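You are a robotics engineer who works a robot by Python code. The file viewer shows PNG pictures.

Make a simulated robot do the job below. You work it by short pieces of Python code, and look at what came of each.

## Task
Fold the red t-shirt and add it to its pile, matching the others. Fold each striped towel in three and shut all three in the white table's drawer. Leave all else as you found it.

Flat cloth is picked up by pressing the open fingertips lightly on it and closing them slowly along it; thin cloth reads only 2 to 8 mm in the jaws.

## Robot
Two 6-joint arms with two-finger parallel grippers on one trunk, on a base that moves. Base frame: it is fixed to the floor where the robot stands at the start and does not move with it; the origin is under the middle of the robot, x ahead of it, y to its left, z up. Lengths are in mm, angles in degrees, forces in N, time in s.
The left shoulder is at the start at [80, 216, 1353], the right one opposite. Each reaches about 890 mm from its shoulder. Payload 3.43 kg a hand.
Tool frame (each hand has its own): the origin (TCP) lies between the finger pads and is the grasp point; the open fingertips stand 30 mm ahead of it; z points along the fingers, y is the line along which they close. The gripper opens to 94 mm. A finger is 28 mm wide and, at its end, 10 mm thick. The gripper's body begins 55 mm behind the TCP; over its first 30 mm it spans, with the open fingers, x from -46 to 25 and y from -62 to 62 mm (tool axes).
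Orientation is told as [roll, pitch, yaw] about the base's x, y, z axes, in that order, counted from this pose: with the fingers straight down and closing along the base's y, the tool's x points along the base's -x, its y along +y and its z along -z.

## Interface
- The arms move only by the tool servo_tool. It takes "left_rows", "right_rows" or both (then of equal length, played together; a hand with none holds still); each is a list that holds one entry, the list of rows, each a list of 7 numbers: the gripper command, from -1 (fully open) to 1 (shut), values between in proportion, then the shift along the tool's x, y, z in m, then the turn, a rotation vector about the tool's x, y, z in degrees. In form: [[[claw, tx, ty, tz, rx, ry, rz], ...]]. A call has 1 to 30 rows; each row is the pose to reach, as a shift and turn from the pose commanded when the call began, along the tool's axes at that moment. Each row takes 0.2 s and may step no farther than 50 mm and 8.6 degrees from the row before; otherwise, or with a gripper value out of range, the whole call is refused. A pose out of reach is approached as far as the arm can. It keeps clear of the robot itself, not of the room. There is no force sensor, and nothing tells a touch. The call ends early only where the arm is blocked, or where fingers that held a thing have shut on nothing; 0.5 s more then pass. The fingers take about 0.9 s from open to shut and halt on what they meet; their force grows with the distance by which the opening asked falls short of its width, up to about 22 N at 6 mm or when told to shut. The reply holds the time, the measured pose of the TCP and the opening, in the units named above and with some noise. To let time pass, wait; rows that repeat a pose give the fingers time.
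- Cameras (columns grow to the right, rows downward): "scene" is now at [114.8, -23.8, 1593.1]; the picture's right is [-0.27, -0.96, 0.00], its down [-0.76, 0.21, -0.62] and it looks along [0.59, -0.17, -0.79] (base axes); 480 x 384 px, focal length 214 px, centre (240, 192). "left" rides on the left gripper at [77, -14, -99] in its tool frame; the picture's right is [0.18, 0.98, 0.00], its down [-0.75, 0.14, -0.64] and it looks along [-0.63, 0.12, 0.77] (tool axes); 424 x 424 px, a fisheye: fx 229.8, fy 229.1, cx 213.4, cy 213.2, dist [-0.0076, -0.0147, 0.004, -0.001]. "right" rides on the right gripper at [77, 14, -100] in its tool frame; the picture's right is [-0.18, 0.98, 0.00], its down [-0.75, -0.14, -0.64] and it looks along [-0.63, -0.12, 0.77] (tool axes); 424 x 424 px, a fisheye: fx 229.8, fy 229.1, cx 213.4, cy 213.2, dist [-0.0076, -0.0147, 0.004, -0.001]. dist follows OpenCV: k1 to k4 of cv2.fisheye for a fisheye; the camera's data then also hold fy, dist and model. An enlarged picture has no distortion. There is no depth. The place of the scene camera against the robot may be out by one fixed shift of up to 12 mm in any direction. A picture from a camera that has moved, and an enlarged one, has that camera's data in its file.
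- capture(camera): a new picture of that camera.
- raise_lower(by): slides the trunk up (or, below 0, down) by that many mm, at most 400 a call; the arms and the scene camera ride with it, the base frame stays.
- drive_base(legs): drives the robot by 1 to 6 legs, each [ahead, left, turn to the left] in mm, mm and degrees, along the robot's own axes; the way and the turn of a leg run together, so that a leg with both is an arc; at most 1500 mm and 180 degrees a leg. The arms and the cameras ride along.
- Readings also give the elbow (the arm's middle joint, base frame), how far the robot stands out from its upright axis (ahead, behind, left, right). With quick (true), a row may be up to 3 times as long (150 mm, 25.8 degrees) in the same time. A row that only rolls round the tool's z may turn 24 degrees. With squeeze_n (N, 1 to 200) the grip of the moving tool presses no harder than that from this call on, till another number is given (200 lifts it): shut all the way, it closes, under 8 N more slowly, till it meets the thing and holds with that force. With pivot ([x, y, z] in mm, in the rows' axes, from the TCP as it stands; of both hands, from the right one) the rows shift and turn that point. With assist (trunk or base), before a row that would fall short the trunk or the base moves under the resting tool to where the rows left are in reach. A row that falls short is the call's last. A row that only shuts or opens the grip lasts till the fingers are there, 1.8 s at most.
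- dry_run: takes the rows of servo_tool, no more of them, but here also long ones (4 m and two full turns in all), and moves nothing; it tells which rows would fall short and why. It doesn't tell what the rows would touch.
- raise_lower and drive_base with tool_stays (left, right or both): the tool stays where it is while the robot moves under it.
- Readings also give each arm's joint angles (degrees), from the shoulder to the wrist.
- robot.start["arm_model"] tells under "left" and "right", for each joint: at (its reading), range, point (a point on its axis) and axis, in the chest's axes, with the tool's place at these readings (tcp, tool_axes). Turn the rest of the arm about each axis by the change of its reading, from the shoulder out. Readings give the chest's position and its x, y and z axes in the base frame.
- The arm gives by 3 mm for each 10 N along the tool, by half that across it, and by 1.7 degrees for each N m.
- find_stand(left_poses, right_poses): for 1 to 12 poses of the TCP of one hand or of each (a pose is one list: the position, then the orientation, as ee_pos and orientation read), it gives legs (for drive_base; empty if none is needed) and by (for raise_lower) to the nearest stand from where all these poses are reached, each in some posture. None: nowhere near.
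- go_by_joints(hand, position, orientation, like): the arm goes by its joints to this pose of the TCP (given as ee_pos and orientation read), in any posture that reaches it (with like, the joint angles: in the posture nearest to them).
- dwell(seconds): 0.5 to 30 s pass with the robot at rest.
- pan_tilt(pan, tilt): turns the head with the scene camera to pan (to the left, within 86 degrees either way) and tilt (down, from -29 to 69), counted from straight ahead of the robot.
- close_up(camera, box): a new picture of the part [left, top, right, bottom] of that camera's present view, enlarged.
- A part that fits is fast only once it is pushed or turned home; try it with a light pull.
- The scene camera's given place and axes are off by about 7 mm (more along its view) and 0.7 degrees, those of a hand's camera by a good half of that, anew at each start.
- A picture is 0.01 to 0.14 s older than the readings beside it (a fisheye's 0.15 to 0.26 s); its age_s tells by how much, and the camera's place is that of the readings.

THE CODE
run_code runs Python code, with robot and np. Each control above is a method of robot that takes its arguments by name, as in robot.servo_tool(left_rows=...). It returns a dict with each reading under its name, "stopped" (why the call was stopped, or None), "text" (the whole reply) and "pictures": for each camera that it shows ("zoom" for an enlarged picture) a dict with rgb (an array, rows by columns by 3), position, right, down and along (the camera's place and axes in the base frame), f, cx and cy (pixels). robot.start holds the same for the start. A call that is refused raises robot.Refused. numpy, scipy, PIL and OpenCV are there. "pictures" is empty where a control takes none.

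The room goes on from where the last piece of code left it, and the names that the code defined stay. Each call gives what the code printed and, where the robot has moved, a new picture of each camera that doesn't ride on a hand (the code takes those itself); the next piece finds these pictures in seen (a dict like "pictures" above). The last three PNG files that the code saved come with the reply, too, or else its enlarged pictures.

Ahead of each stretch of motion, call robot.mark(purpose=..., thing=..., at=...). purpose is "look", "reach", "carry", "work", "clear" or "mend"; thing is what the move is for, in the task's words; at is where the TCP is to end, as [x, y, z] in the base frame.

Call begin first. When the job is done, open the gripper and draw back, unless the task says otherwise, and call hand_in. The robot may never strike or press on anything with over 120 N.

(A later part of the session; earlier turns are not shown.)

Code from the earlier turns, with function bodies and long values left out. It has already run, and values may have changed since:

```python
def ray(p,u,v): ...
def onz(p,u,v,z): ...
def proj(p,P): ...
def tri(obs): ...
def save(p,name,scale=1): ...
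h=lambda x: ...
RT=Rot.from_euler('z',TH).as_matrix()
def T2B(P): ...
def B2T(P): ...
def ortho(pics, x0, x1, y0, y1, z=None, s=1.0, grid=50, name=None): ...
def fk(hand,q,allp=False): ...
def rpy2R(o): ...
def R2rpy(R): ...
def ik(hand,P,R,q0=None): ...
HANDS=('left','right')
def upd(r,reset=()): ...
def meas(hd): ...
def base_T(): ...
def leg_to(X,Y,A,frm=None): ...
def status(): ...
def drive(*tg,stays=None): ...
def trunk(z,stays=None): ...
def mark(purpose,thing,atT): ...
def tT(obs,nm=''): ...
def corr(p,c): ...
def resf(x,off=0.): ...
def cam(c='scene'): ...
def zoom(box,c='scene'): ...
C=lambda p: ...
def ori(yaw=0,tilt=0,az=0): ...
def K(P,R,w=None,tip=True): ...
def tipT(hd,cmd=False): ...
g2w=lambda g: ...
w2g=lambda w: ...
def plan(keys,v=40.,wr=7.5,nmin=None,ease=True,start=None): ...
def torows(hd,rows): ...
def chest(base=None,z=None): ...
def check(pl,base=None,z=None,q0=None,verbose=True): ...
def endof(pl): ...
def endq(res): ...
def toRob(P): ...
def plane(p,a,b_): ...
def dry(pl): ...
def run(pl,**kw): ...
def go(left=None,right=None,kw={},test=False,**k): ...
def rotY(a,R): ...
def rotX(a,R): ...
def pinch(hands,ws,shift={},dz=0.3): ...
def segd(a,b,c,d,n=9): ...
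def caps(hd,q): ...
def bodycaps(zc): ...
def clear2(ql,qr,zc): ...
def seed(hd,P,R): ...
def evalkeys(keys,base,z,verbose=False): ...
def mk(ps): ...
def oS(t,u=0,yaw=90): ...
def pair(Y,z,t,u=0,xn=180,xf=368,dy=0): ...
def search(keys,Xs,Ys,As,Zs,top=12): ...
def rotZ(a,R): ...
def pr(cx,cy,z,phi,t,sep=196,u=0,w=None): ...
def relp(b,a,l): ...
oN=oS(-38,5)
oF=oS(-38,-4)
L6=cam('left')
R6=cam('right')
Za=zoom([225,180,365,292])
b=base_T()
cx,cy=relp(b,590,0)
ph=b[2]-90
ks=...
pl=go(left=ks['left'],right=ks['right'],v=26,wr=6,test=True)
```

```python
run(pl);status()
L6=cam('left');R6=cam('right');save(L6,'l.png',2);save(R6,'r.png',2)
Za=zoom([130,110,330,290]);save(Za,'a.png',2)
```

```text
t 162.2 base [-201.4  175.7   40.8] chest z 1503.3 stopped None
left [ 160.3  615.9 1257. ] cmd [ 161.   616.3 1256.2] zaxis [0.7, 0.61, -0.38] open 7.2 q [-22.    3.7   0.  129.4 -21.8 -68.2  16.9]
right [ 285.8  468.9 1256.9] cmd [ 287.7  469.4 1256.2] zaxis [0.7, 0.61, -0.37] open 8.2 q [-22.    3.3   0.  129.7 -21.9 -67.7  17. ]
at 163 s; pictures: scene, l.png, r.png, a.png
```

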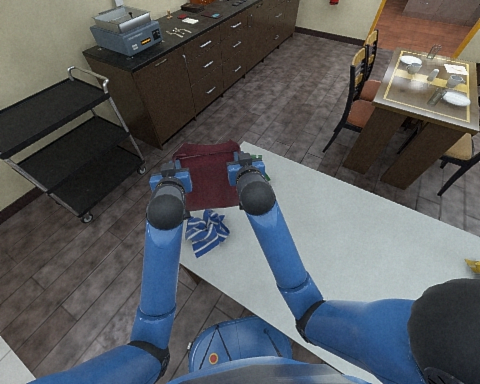

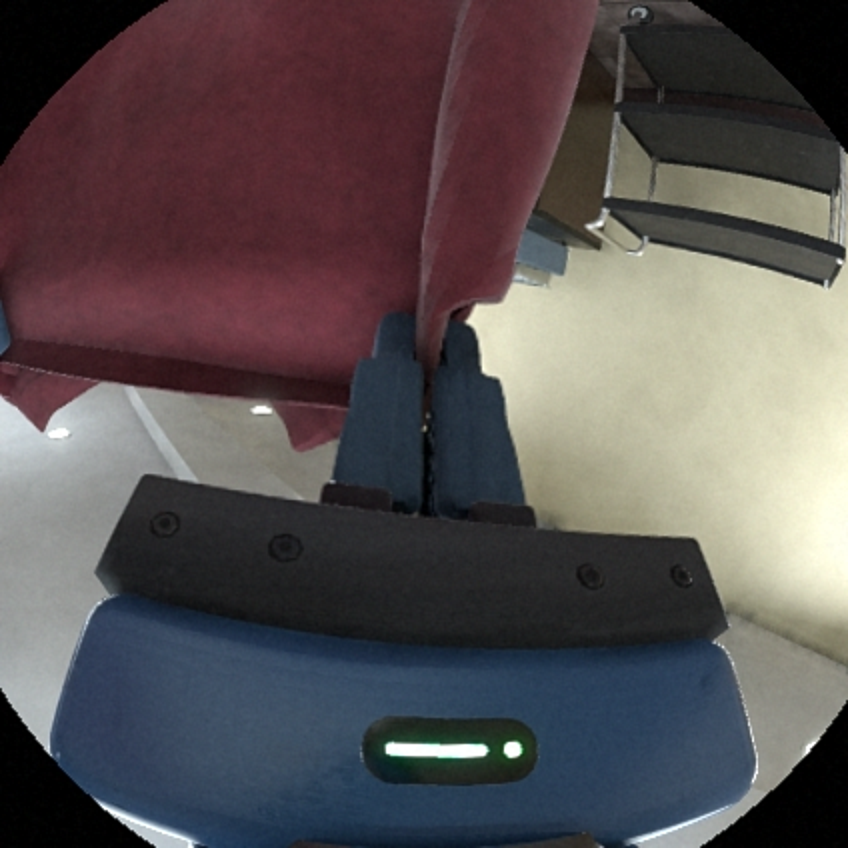

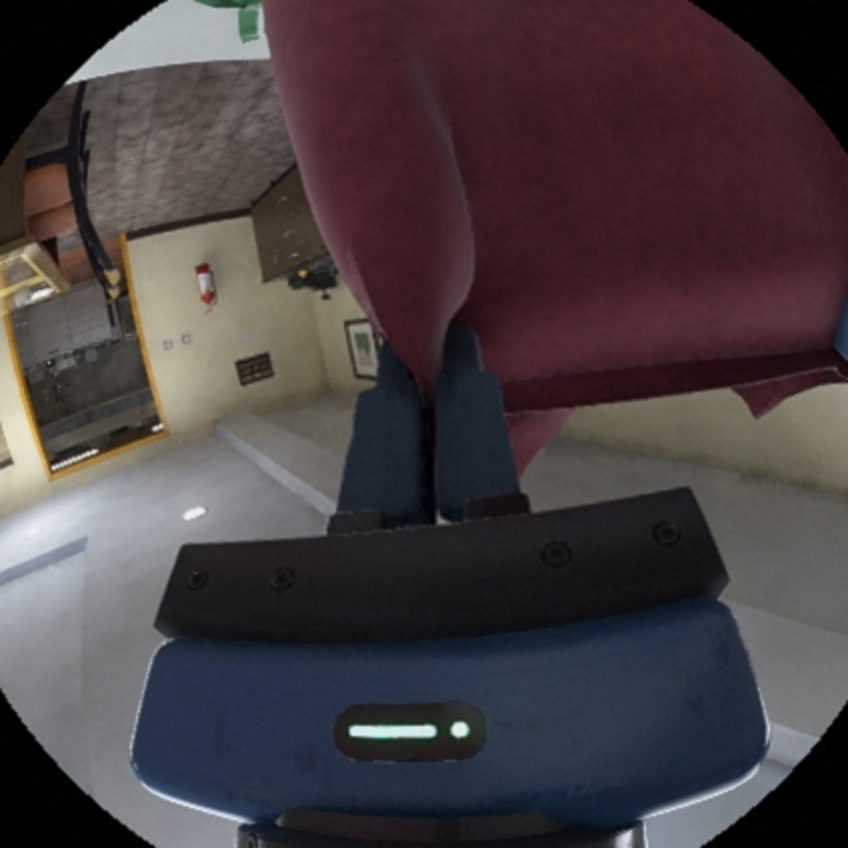

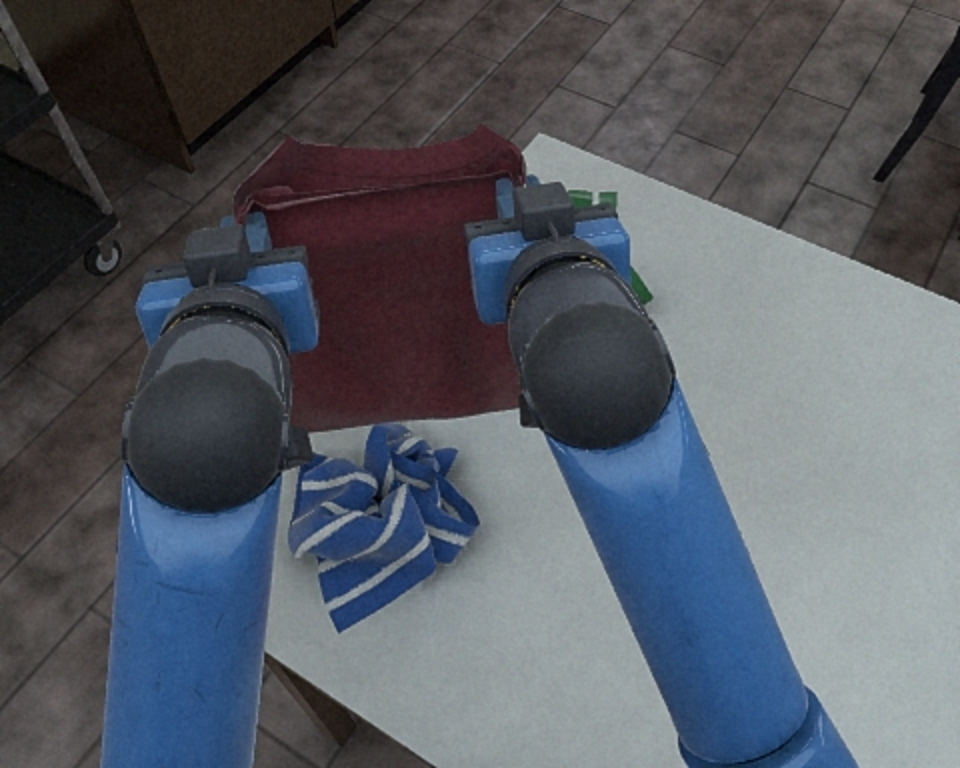

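```python
mark('carry','red t-shirt',[230,-492,1257])
r=drive((-305,-20,28),(-335,-545,3.5));print(r['stopped']);status()
upd(robot.pan_tilt(pan=0,tilt=56))
S4=cam();save(S4,'s.png',2)
L6=cam('left');R6=cam('right');save(L6,'l.png',2)
Za=zoom([140,110,340,300]);save(Za,'a.png',2)
```

```text
None
t 169.2 base [-339.9 -551.6    4.2] chest z 1503.3 stopped None
left [ 215.9 -411.  1257.3] cmd [ 215.9 -411.  1257.3] zaxis [0.92, 0.07, -0.38] open 7.0 q [-22.    3.7   0.  129.5 -21.9 -68.3  16.9]
right [ 230.4 -604.  1256.9] cmd [ 230.4 -604.  1256.9] zaxis [0.93, 0.07, -0.37] open 8.2 q [-22.2   3.5   0.  129.5 -22.3 -68.   17.3]
at 171 s; pictures: scene, s.png, l.png, a.png
```

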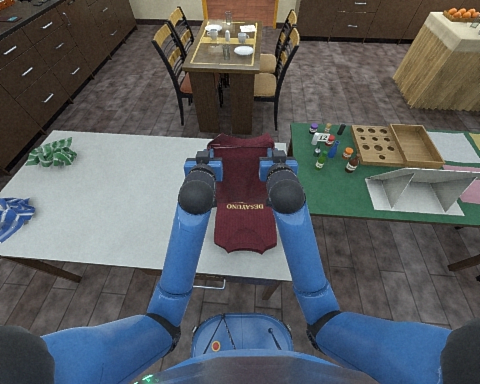

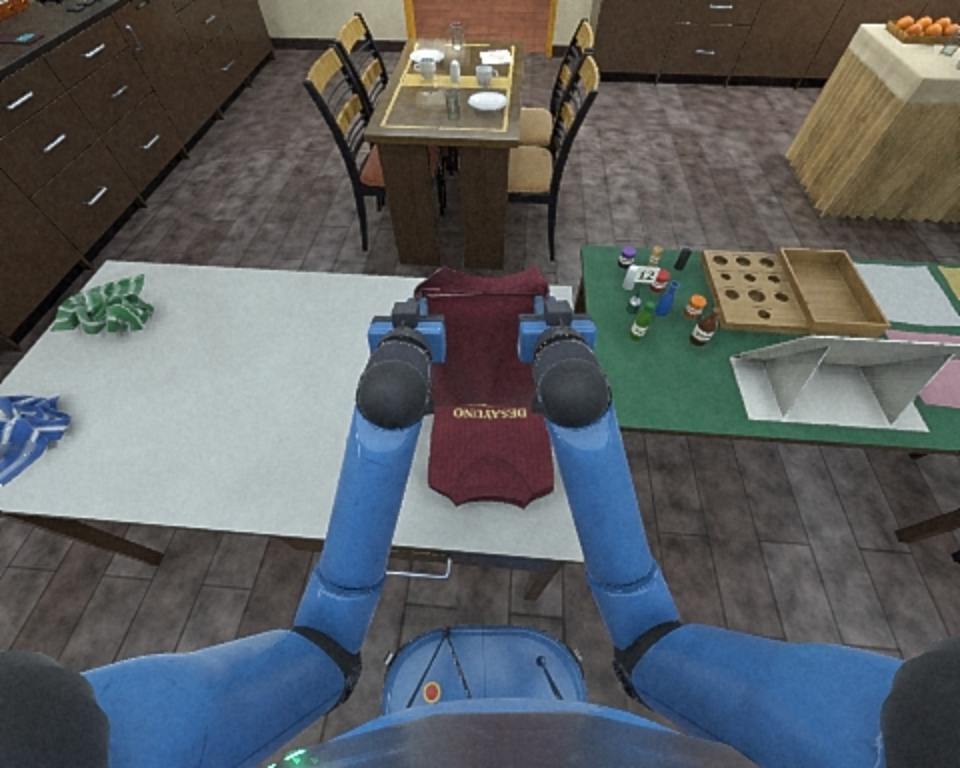

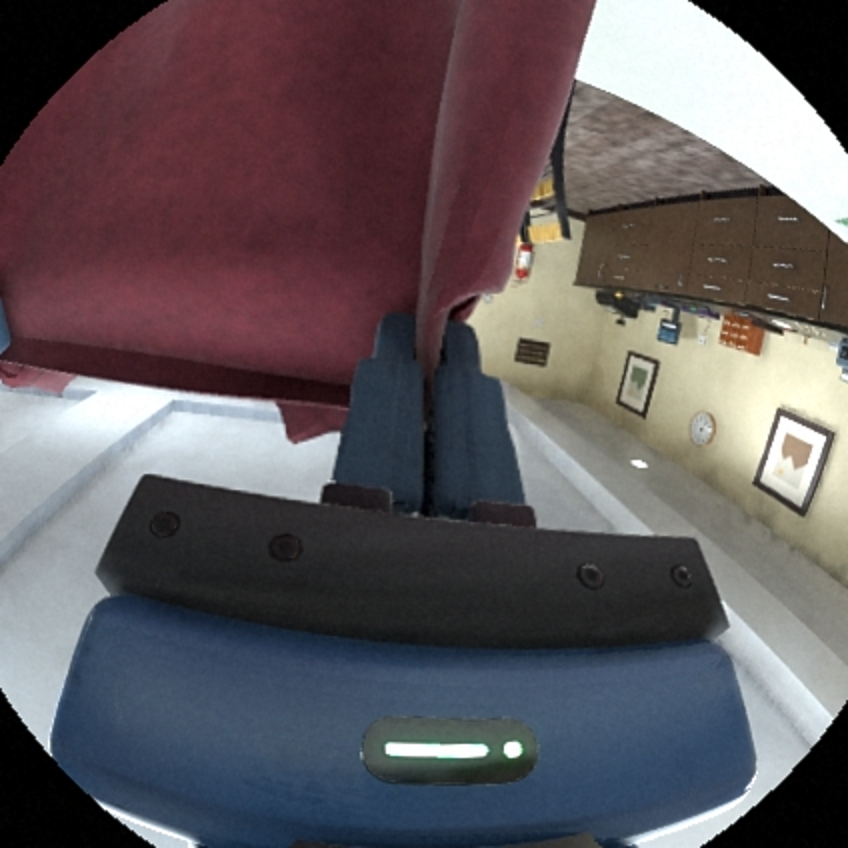

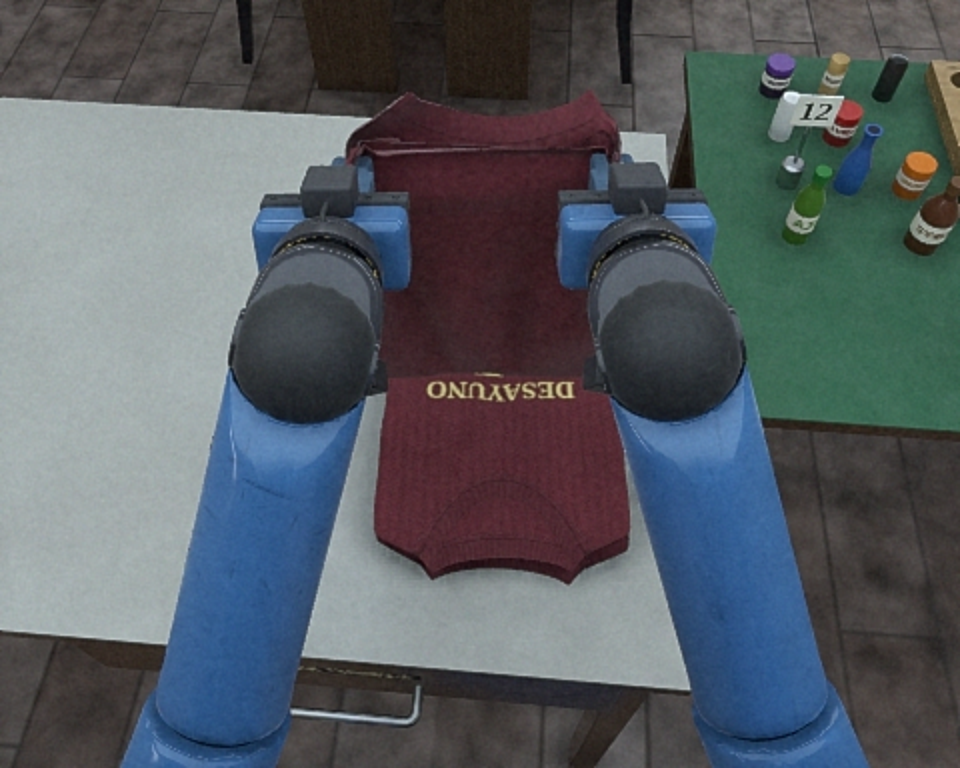

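```python
def onx(p,u,v,X):
    o=B2T(p['position']);d=RT.T@ray(p,u,v);return o+d*(X-o[0])/d[0]
print(tipT('left'),tipT('right'))
for X in(240,255,270): print(X,onx(Za,h(500),h(374),X))
tT([(Za,408,93),(L6,290,442)],'collarL');tT([(Za,590,91),(R6,520,470)],'collarR?')
ortho([Za],30,400,-720,-340,z=830,s=2,name='o.png');save(R6,'r.png',2)
```

```text
[ 243.7 -407.8 1245.8] [ 258.2 -600.8 1245.7]
240 [ 240.  -521.7  971.2]
255 [ 255.  -521.1  946.5]
270 [ 270.  -520.6  921.8]
collarL [ 277.8 -450.2 1295.1] [2.4 2.4]
collarR? [ 279.7 -575.9 1302.2] [3.8 3.8]
at 171 s; pictures: o.png, r.png
```

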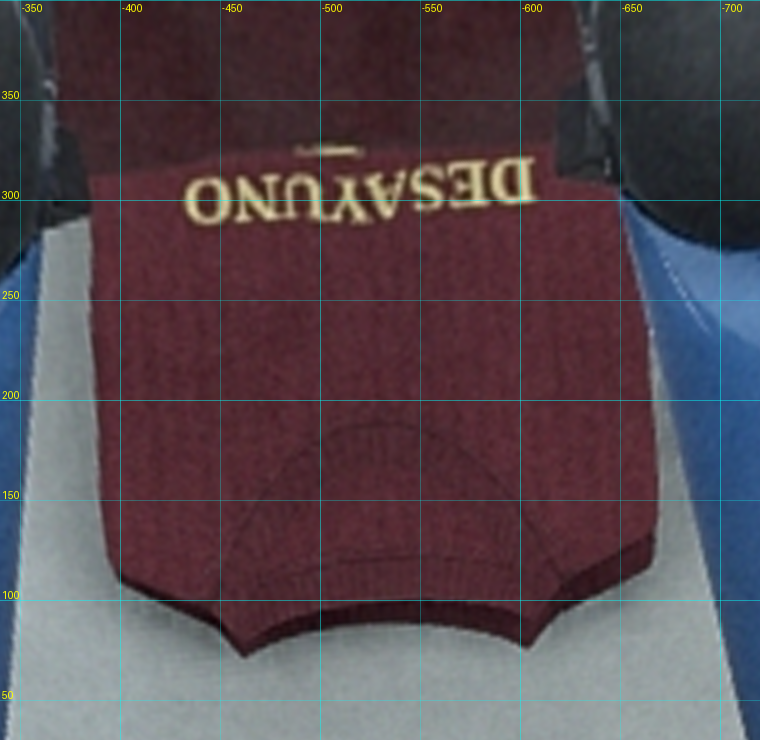

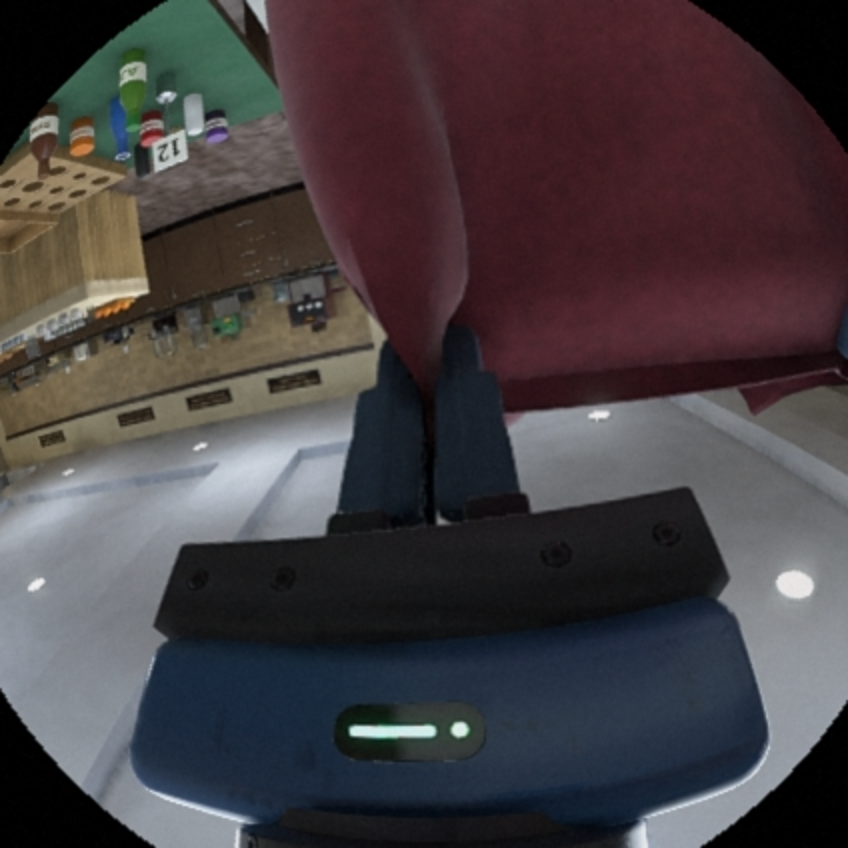

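```python
def lay(X,z,t,sep=191,w=None): return pr(X,-532+(X-100)*0.05,z,-87,t,sep,w=w)
mark('carry','red t-shirt',[290,-426,1040])
ks=mk([lay(400,1205,68),lay(466,1158,66),lay(455,1140,66),lay(415,1113,66),lay(318,1028,66)])
go(left=ks['left'],right=ks['right'],v=[32,20,12,15,20])
status()
L6=cam('left');R6=cam('right');save(L6,'l.png',2);save(R6,'r.png',2)
Za=zoom([170,130,320,260]);save(Za,'a.png',2)
```

```text
t 176.0 base [-339.9 -551.6    4.2] chest z 1503.3 stopped None
left [ 286.3 -425.6 1040.5] cmd [ 285.6 -427.2 1040.2] zaxis [0.91, 0.04, -0.4] open 7.0 q [-20.1   5.3   0.   87.3 -33.2 -31.8  36.9]
right [ 295.3 -617.  1039.9] cmd [ 295.6 -617.9 1040.2] zaxis [0.91, 0.05, -0.41] open 8.2 q [-16.3   2.9   0.   90.1 -31.8 -32.2  34.9]
at 176 s; pictures: scene, l.png, r.png, a.png
```

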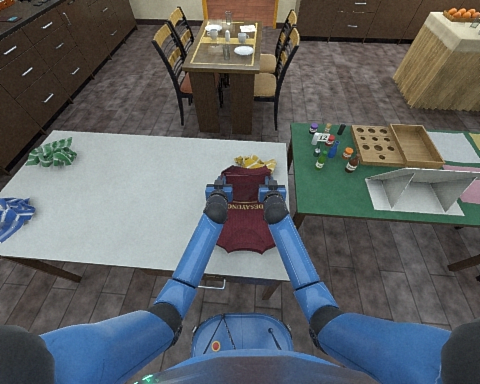

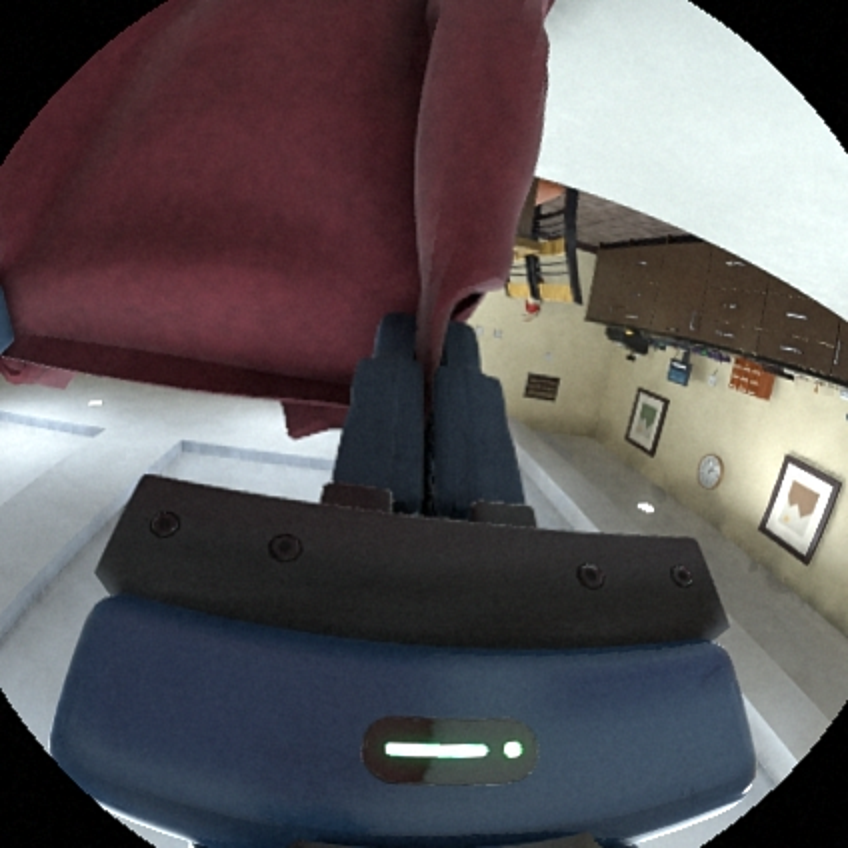

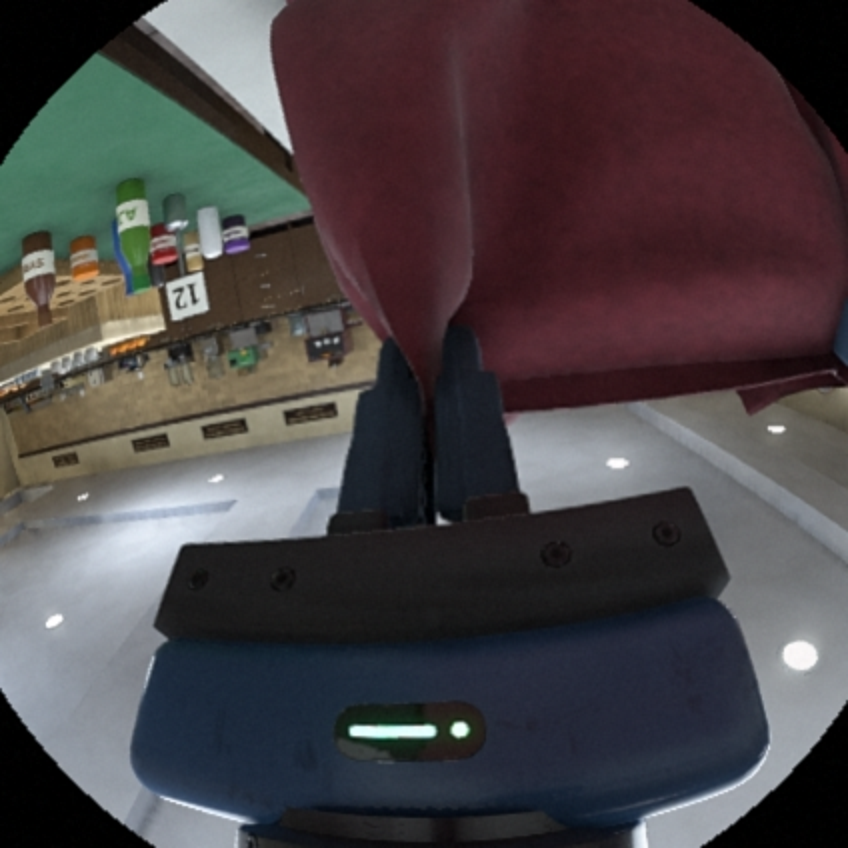

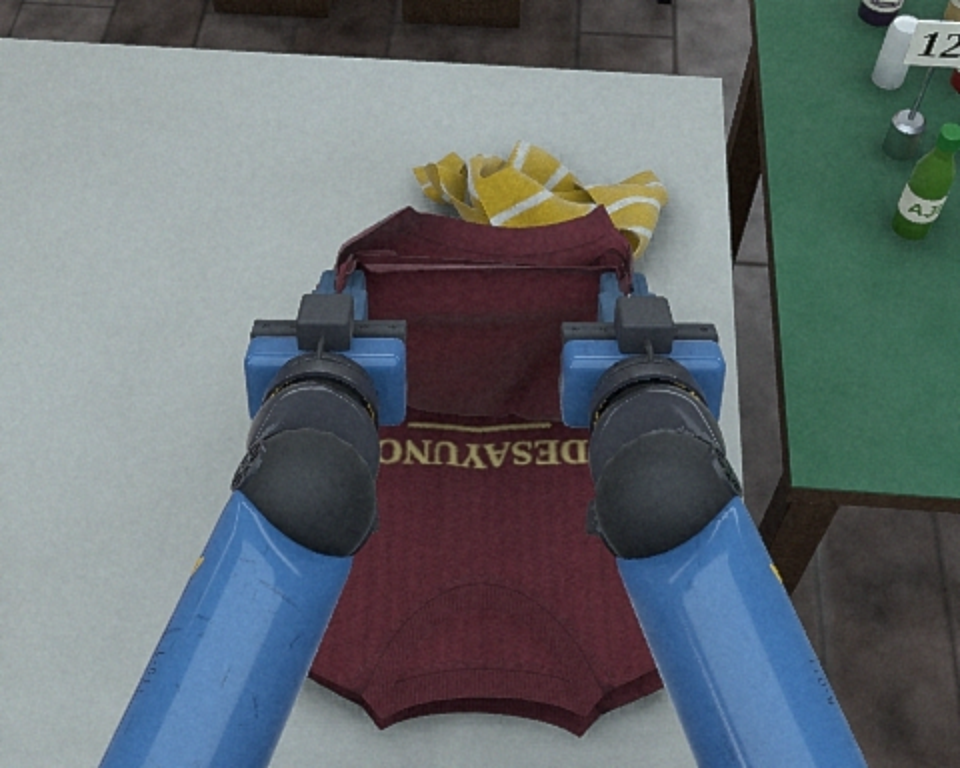

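```python
mark('carry','red t-shirt',[128,-434,870])
ks=mk([lay(228,946,68),lay(182,895,70),lay(160,864,71)])
go(left=ks['left'],right=ks['right'],v=[20,16,10])
status()
L6=cam('left');R6=cam('right');save(L6,'l.png',2)
Za=zoom([170,140,320,270]);save(Za,'a.png',2);ortho([Za],30,560,-720,-340,z=850,s=1.8,name='o.png');
```

```text
t 180.2 base [-339.8 -551.6    4.2] chest z 1503.4 stopped None
left [ 127.2 -434.3  875. ] cmd [ 126.7 -435.1  873.8] zaxis [0.94, 0.05, -0.33] open 7.0 q [ -33.2   -7.8    0.    66.4 -105.8  -31.   119.7]
right [ 136.7 -625.2  875.1] cmd [ 136.7 -625.9  873.8] zaxis [0.94, 0.05, -0.33] open 8.2 q [ -29.5  -10.2    0.    68.6 -106.6  -30.6  120.2]
at 181 s; pictures: scene, l.png, a.png, o.png
```

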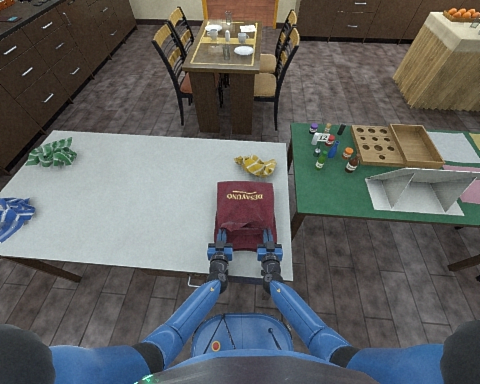

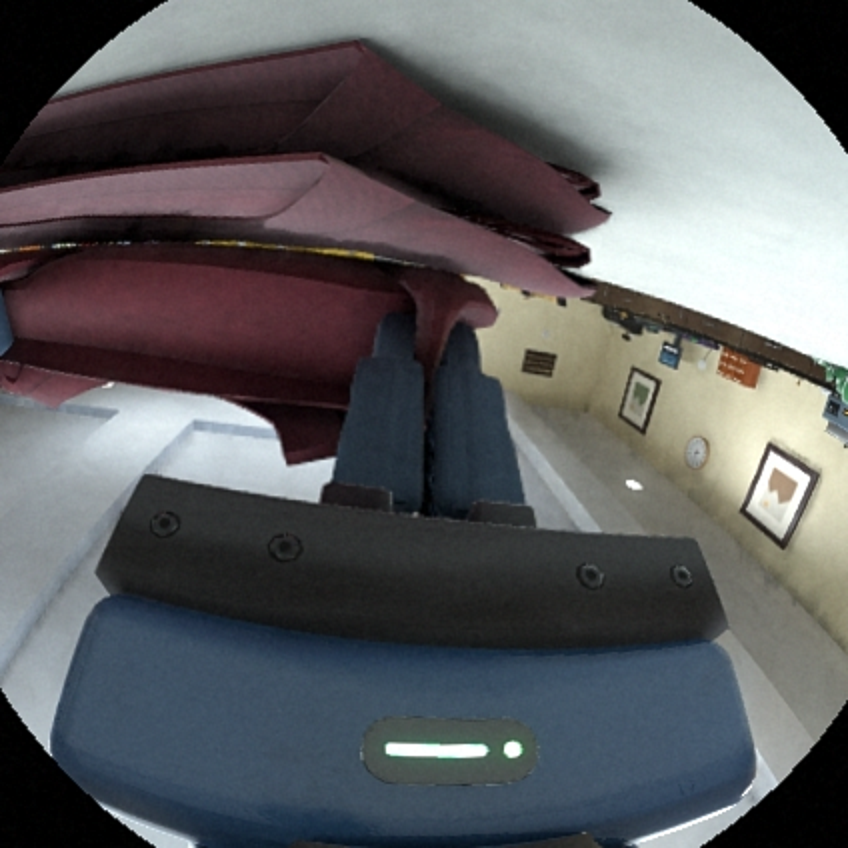

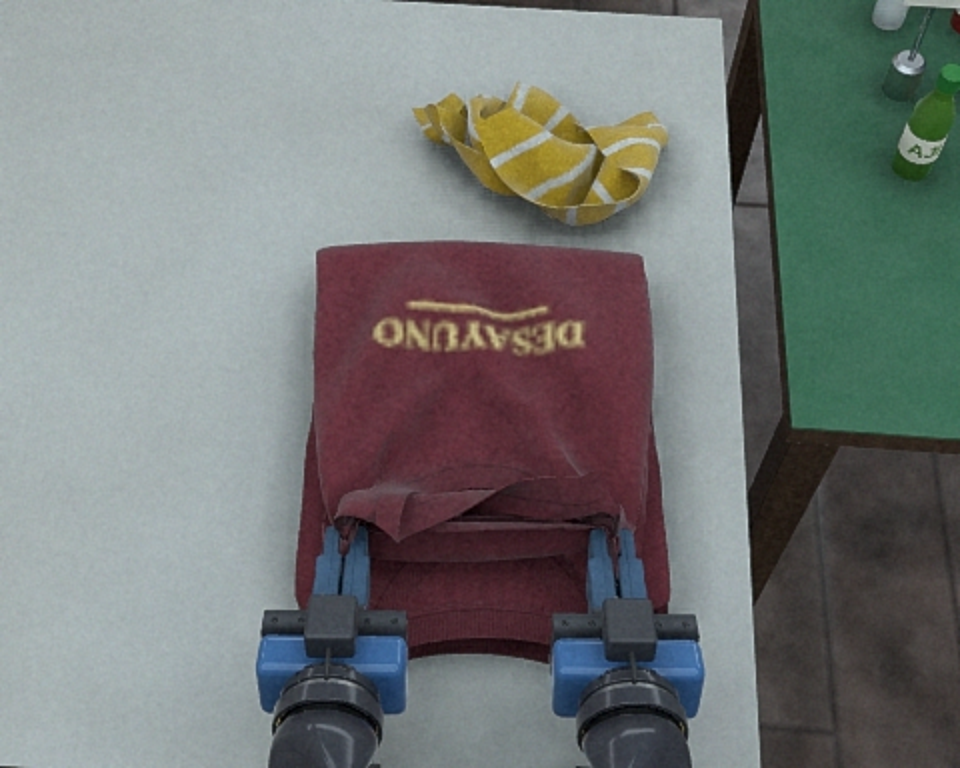

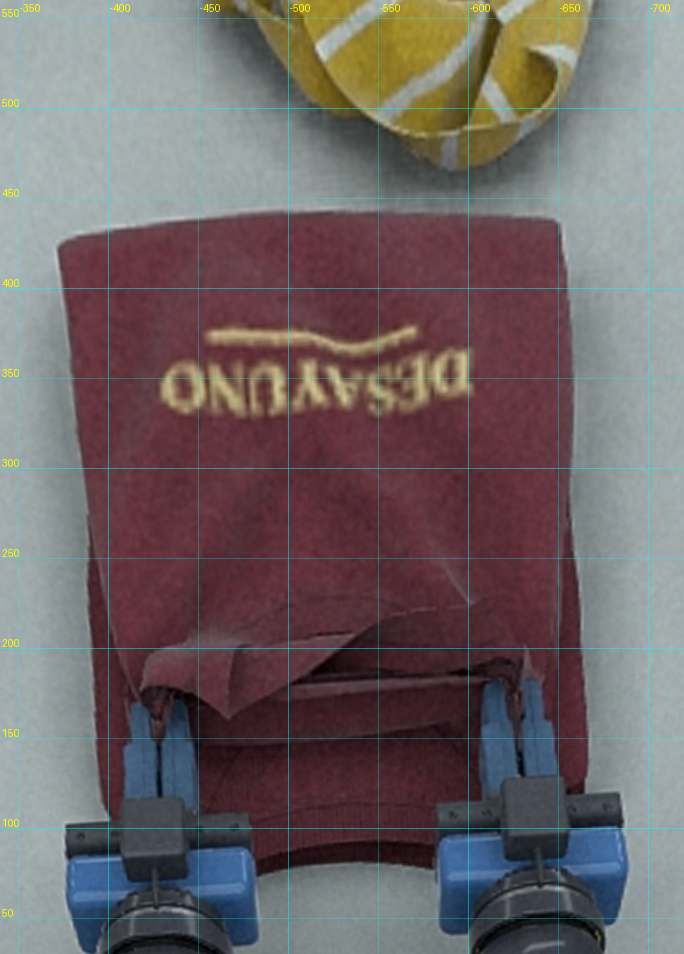

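```python
Lz=zoom([0,90,300,240],'left');Rz=zoom([130,90,424,240],'right');save(Lz,'l.png',2);save(Rz,'r.png',2)
Zb=zoom([208,215,282,262]);save(Zb,'a.png',2)
```

```text
at 181 s; pictures: l.png, r.png, a.png
```

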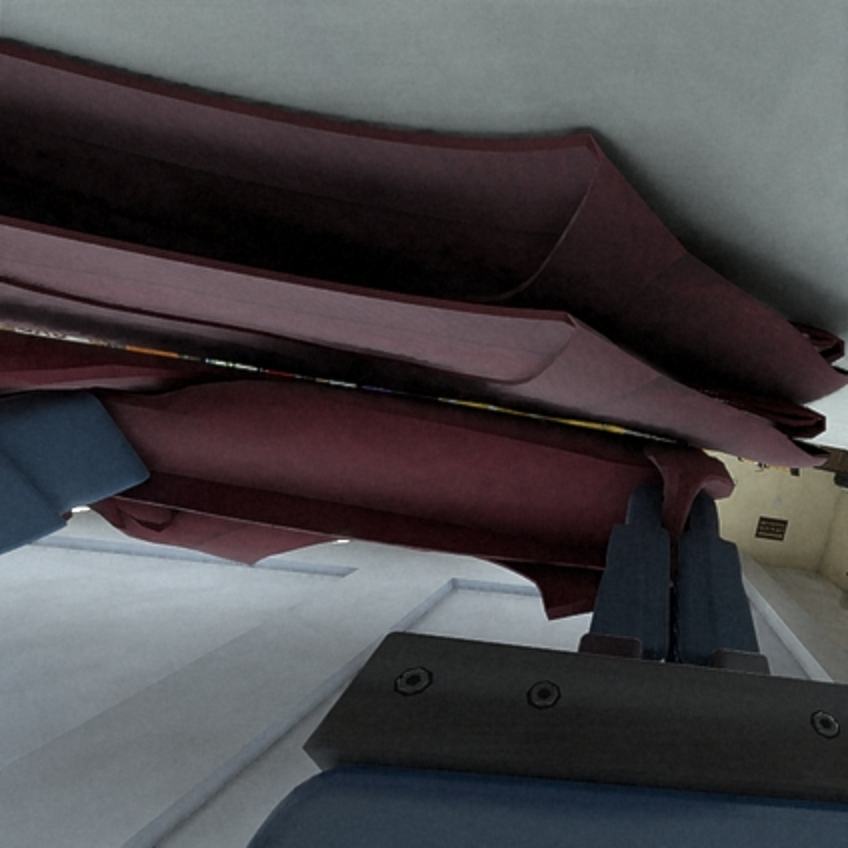

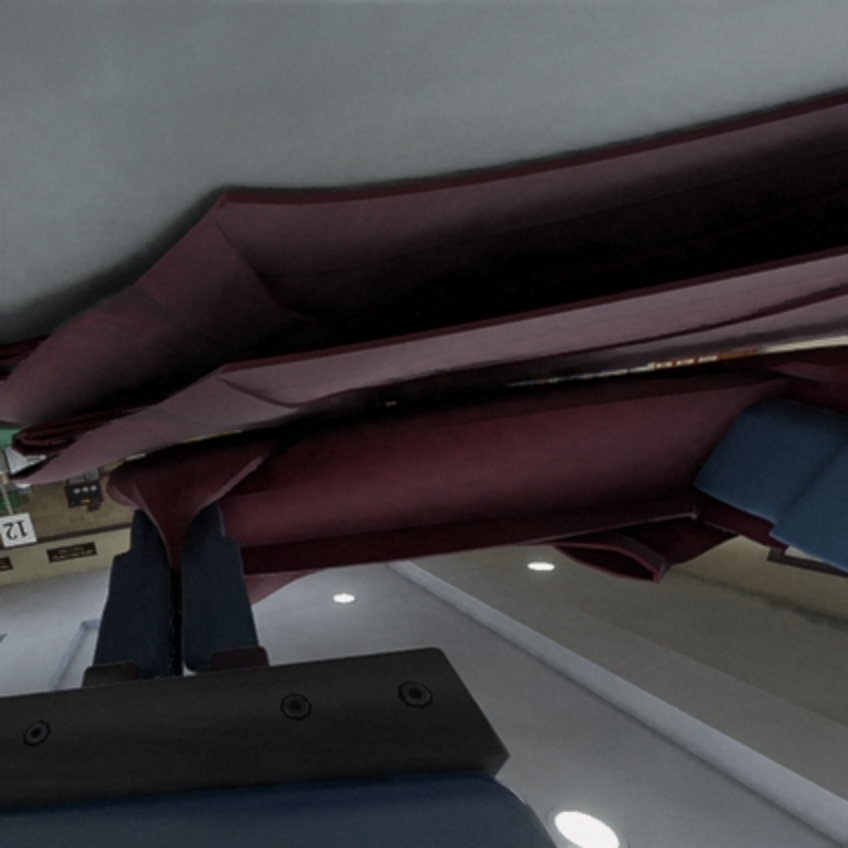

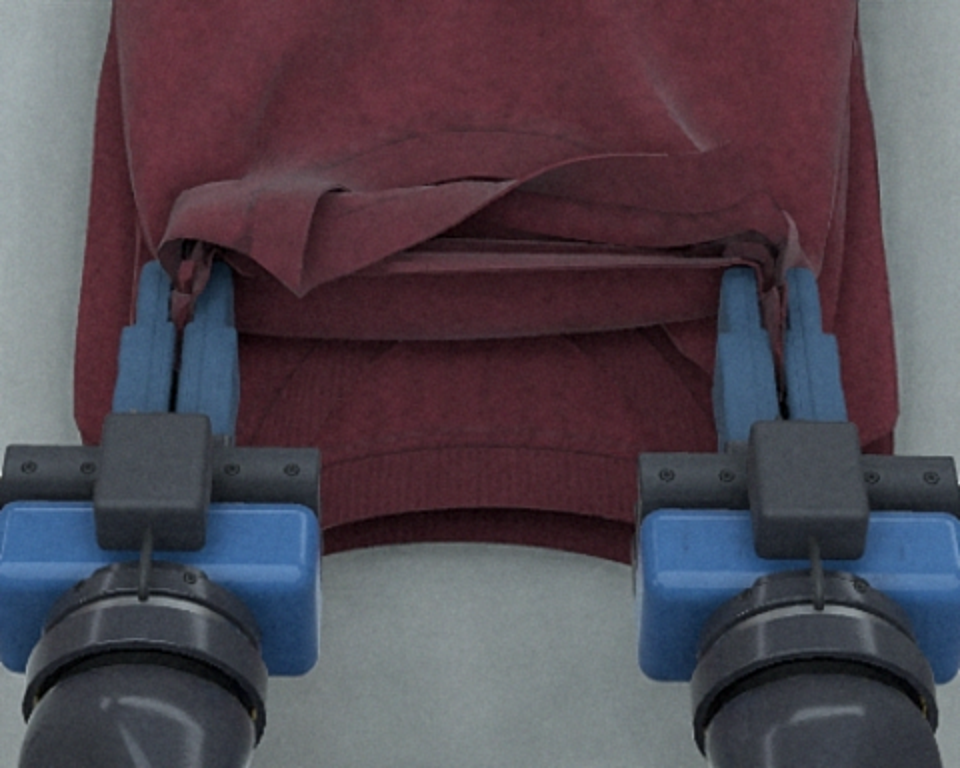

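```python
mark('carry','red t-shirt',[90,-436,876])
ks=mk([lay(140,866,73,192),lay(122,866,74,193)])
go(left=ks['left'],right=ks['right'],v=8)
status()
Lz=zoom([0,90,300,240],'left');save(Lz,'l.png',2)
Za=zoom([170,140,320,270]);save(Za,'a.png',2);ortho([Za],30,560,-720,-340,z=858,s=1.8,name='o.png');
```

```text
t 182.6 base [-339.9 -551.6    4.2] chest z 1503.3 stopped None
left [  88.9 -435.3  875.3] cmd [  88.2 -436.   874.3] zaxis [0.96, 0.05, -0.28] open 7.0 q [ -39.1  -11.8    0.    67.8 -108.4  -38.2  125.1]
right [  98.5 -627.4  874.8] cmd [  98.3 -628.8  874.3] zaxis [0.96, 0.05, -0.28] open 8.2 q [ -36.   -14.     0.    69.4 -109.   -38.3  125.9]
at 183 s; pictures: scene, l.png, a.png, o.png
```

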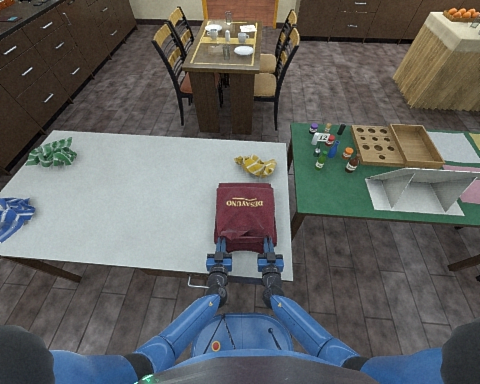

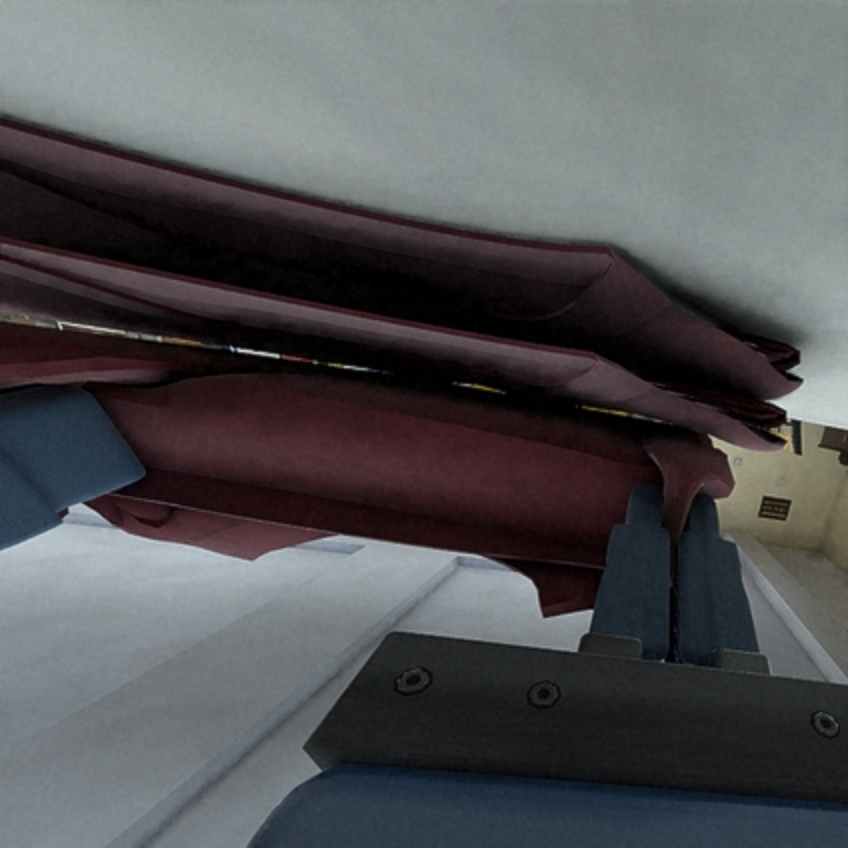

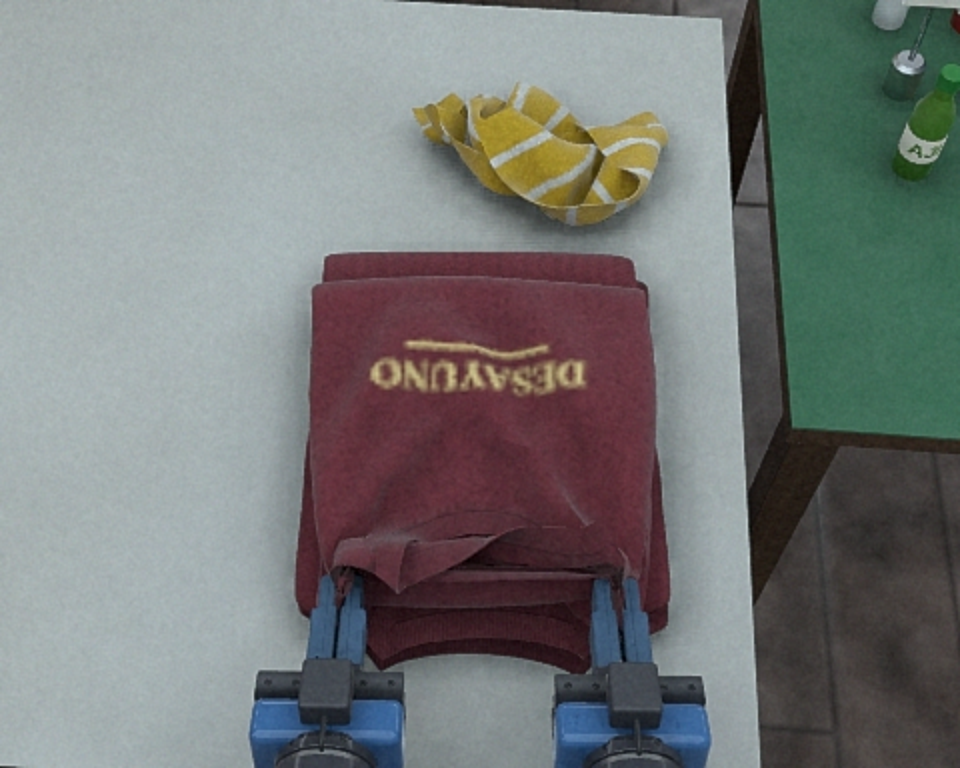

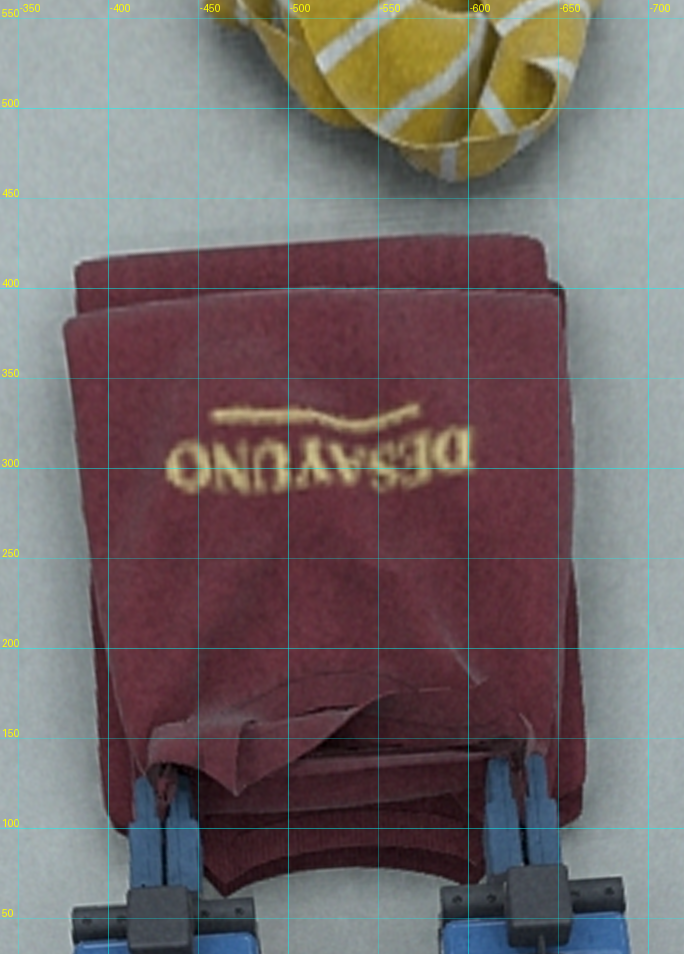

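```python
mark('mend','red t-shirt',[290,-426,1030])
ks=mk([lay(185,900,74,192),lay(300,1030,88,192),lay(440,1150,104,192),lay(488,1150,106,192),lay(470,1128,106,192),lay(415,1095,106,192),lay(315,1020,102,192)])
pl=go(left=ks['left'],right=ks['right'],v=[25,32,32,20,12,15,20],test=True)
```

```text
every row is in reach
left 31 rows, max err 20.9 bad [21, 22, 23, 24, 25, 26, 27, 28, 29, 30] qmin [ -37.5  -10.9    2.  -163.7  -73.8  116.4] qmax [ -15.    47.6   75.6 -106.7  -21.6  167.6] maxstep 24
right 31 rows, max err 0.0 bad [] qmin [ -33.7  -13.2   31.6 -161.4  -43.5  117.2] qmax [ -10.8   36.2   78.3 -108.   -20.1  162.2] maxstep 11
at 183 s; pictures: scene
```

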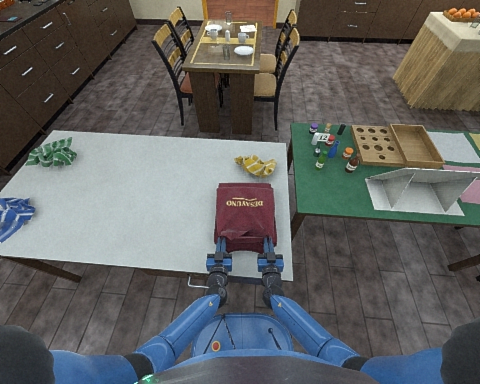

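```python
ks=mk([lay(185,900,74,192),lay(300,1030,80,192),lay(440,1146,84,192),lay(482,1150,84,192),lay(466,1130,84,192),lay(410,1100,84,192),lay(310,1022,82,192),lay(225,945,78,192),lay(182,895,74,192),lay(160,868,72,192)])
go(left=ks['left'],right=ks['right'],v=[25,32,32,20,12,15,20,20,16,10])
status()
Za=zoom([170,140,320,270]);save(Za,'a.png',2);ortho([Za],30,560,-720,-340,z=858,s=1.8,name='o.png');
```

```text
t 192.3 base [-339.7 -551.5    4.2] chest z 1503.3 stopped None
left [ 126.9 -433.5  877.5] cmd [ 126.5 -434.6  877.3] zaxis [0.95, 0.05, -0.31] open 7.0 q [ -33.1   -7.9    0.    66.1 -109.   -31.6  122.7]
right [ 136.3 -625.7  877.3] cmd [ 136.5 -626.4  877.3] zaxis [0.95, 0.05, -0.31] open 8.2 q [ -29.6  -10.3    0.    68.3 -109.   -31.4  122.3]
at 192 s; pictures: scene, a.png, o.png
```

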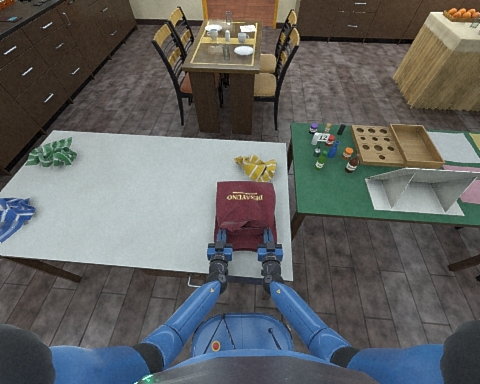

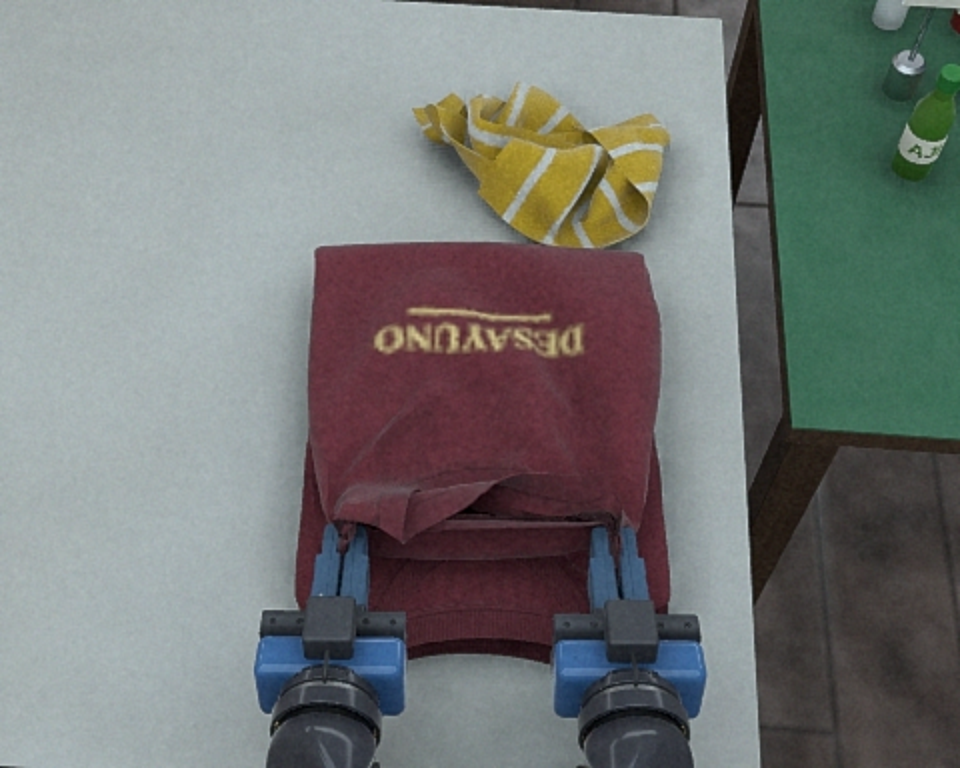

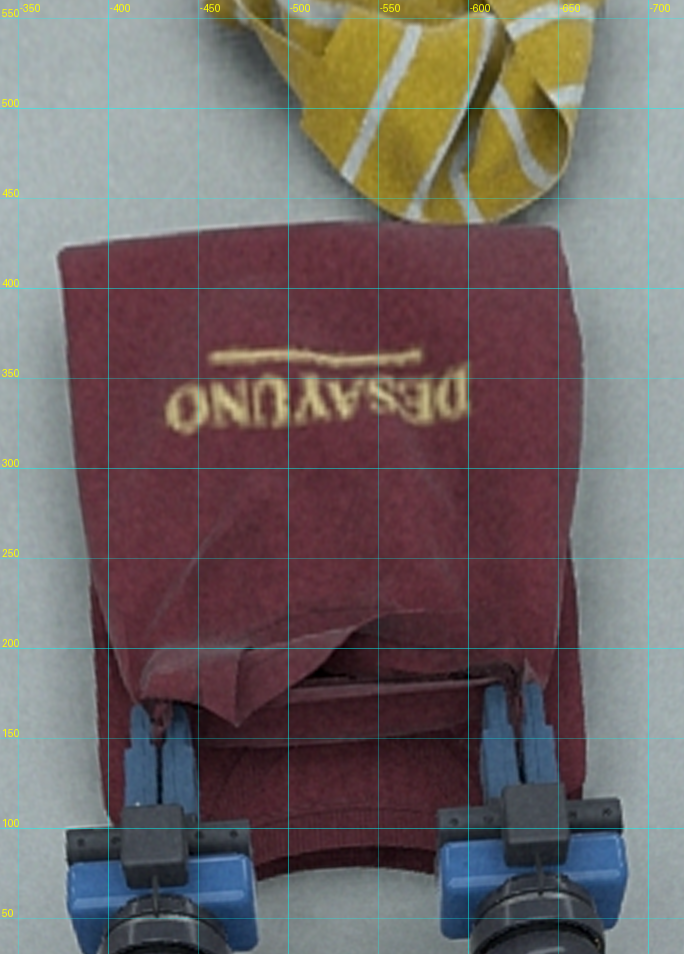

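```python
mark('clear','red t-shirt',[40,-405,890])
ks=mk([lay(157,866,72,196,34),lay(152,864,72,246,36),lay(110,866,72,256,36),lay(75,880,70,256,36)])
go(left=ks['left'],right=ks['right'],v=[10,10,16,20],nmin=[4,3,1,1])
status()
Za=zoom([170,140,320,270]);save(Za,'a.png',2);ortho([Za],30,560,-720,-340,z=856,s=1.8,name='o.png');
Zb=zoom([208,215,282,262]);save(Zb,'b.png',2)
```

```text
t 196.2 base [-339.9 -551.6    4.2] chest z 1503.3 stopped None
left [  40.5 -405.   890.2] cmd [  40.1 -406.9  890.3] zaxis [0.94, 0.05, -0.34] open 34.2 q [-38.8 -22.4   0.   81.8 -99.  -34.9 115.7]
right [  53.1 -662.   890.5] cmd [  53.5 -662.5  890.3] zaxis [0.94, 0.05, -0.34] open 34.6 q [-36.  -24.5   0.   83.1 -99.4 -35.4 116.1]
at 196 s; pictures: scene, a.png, o.png, b.png
```

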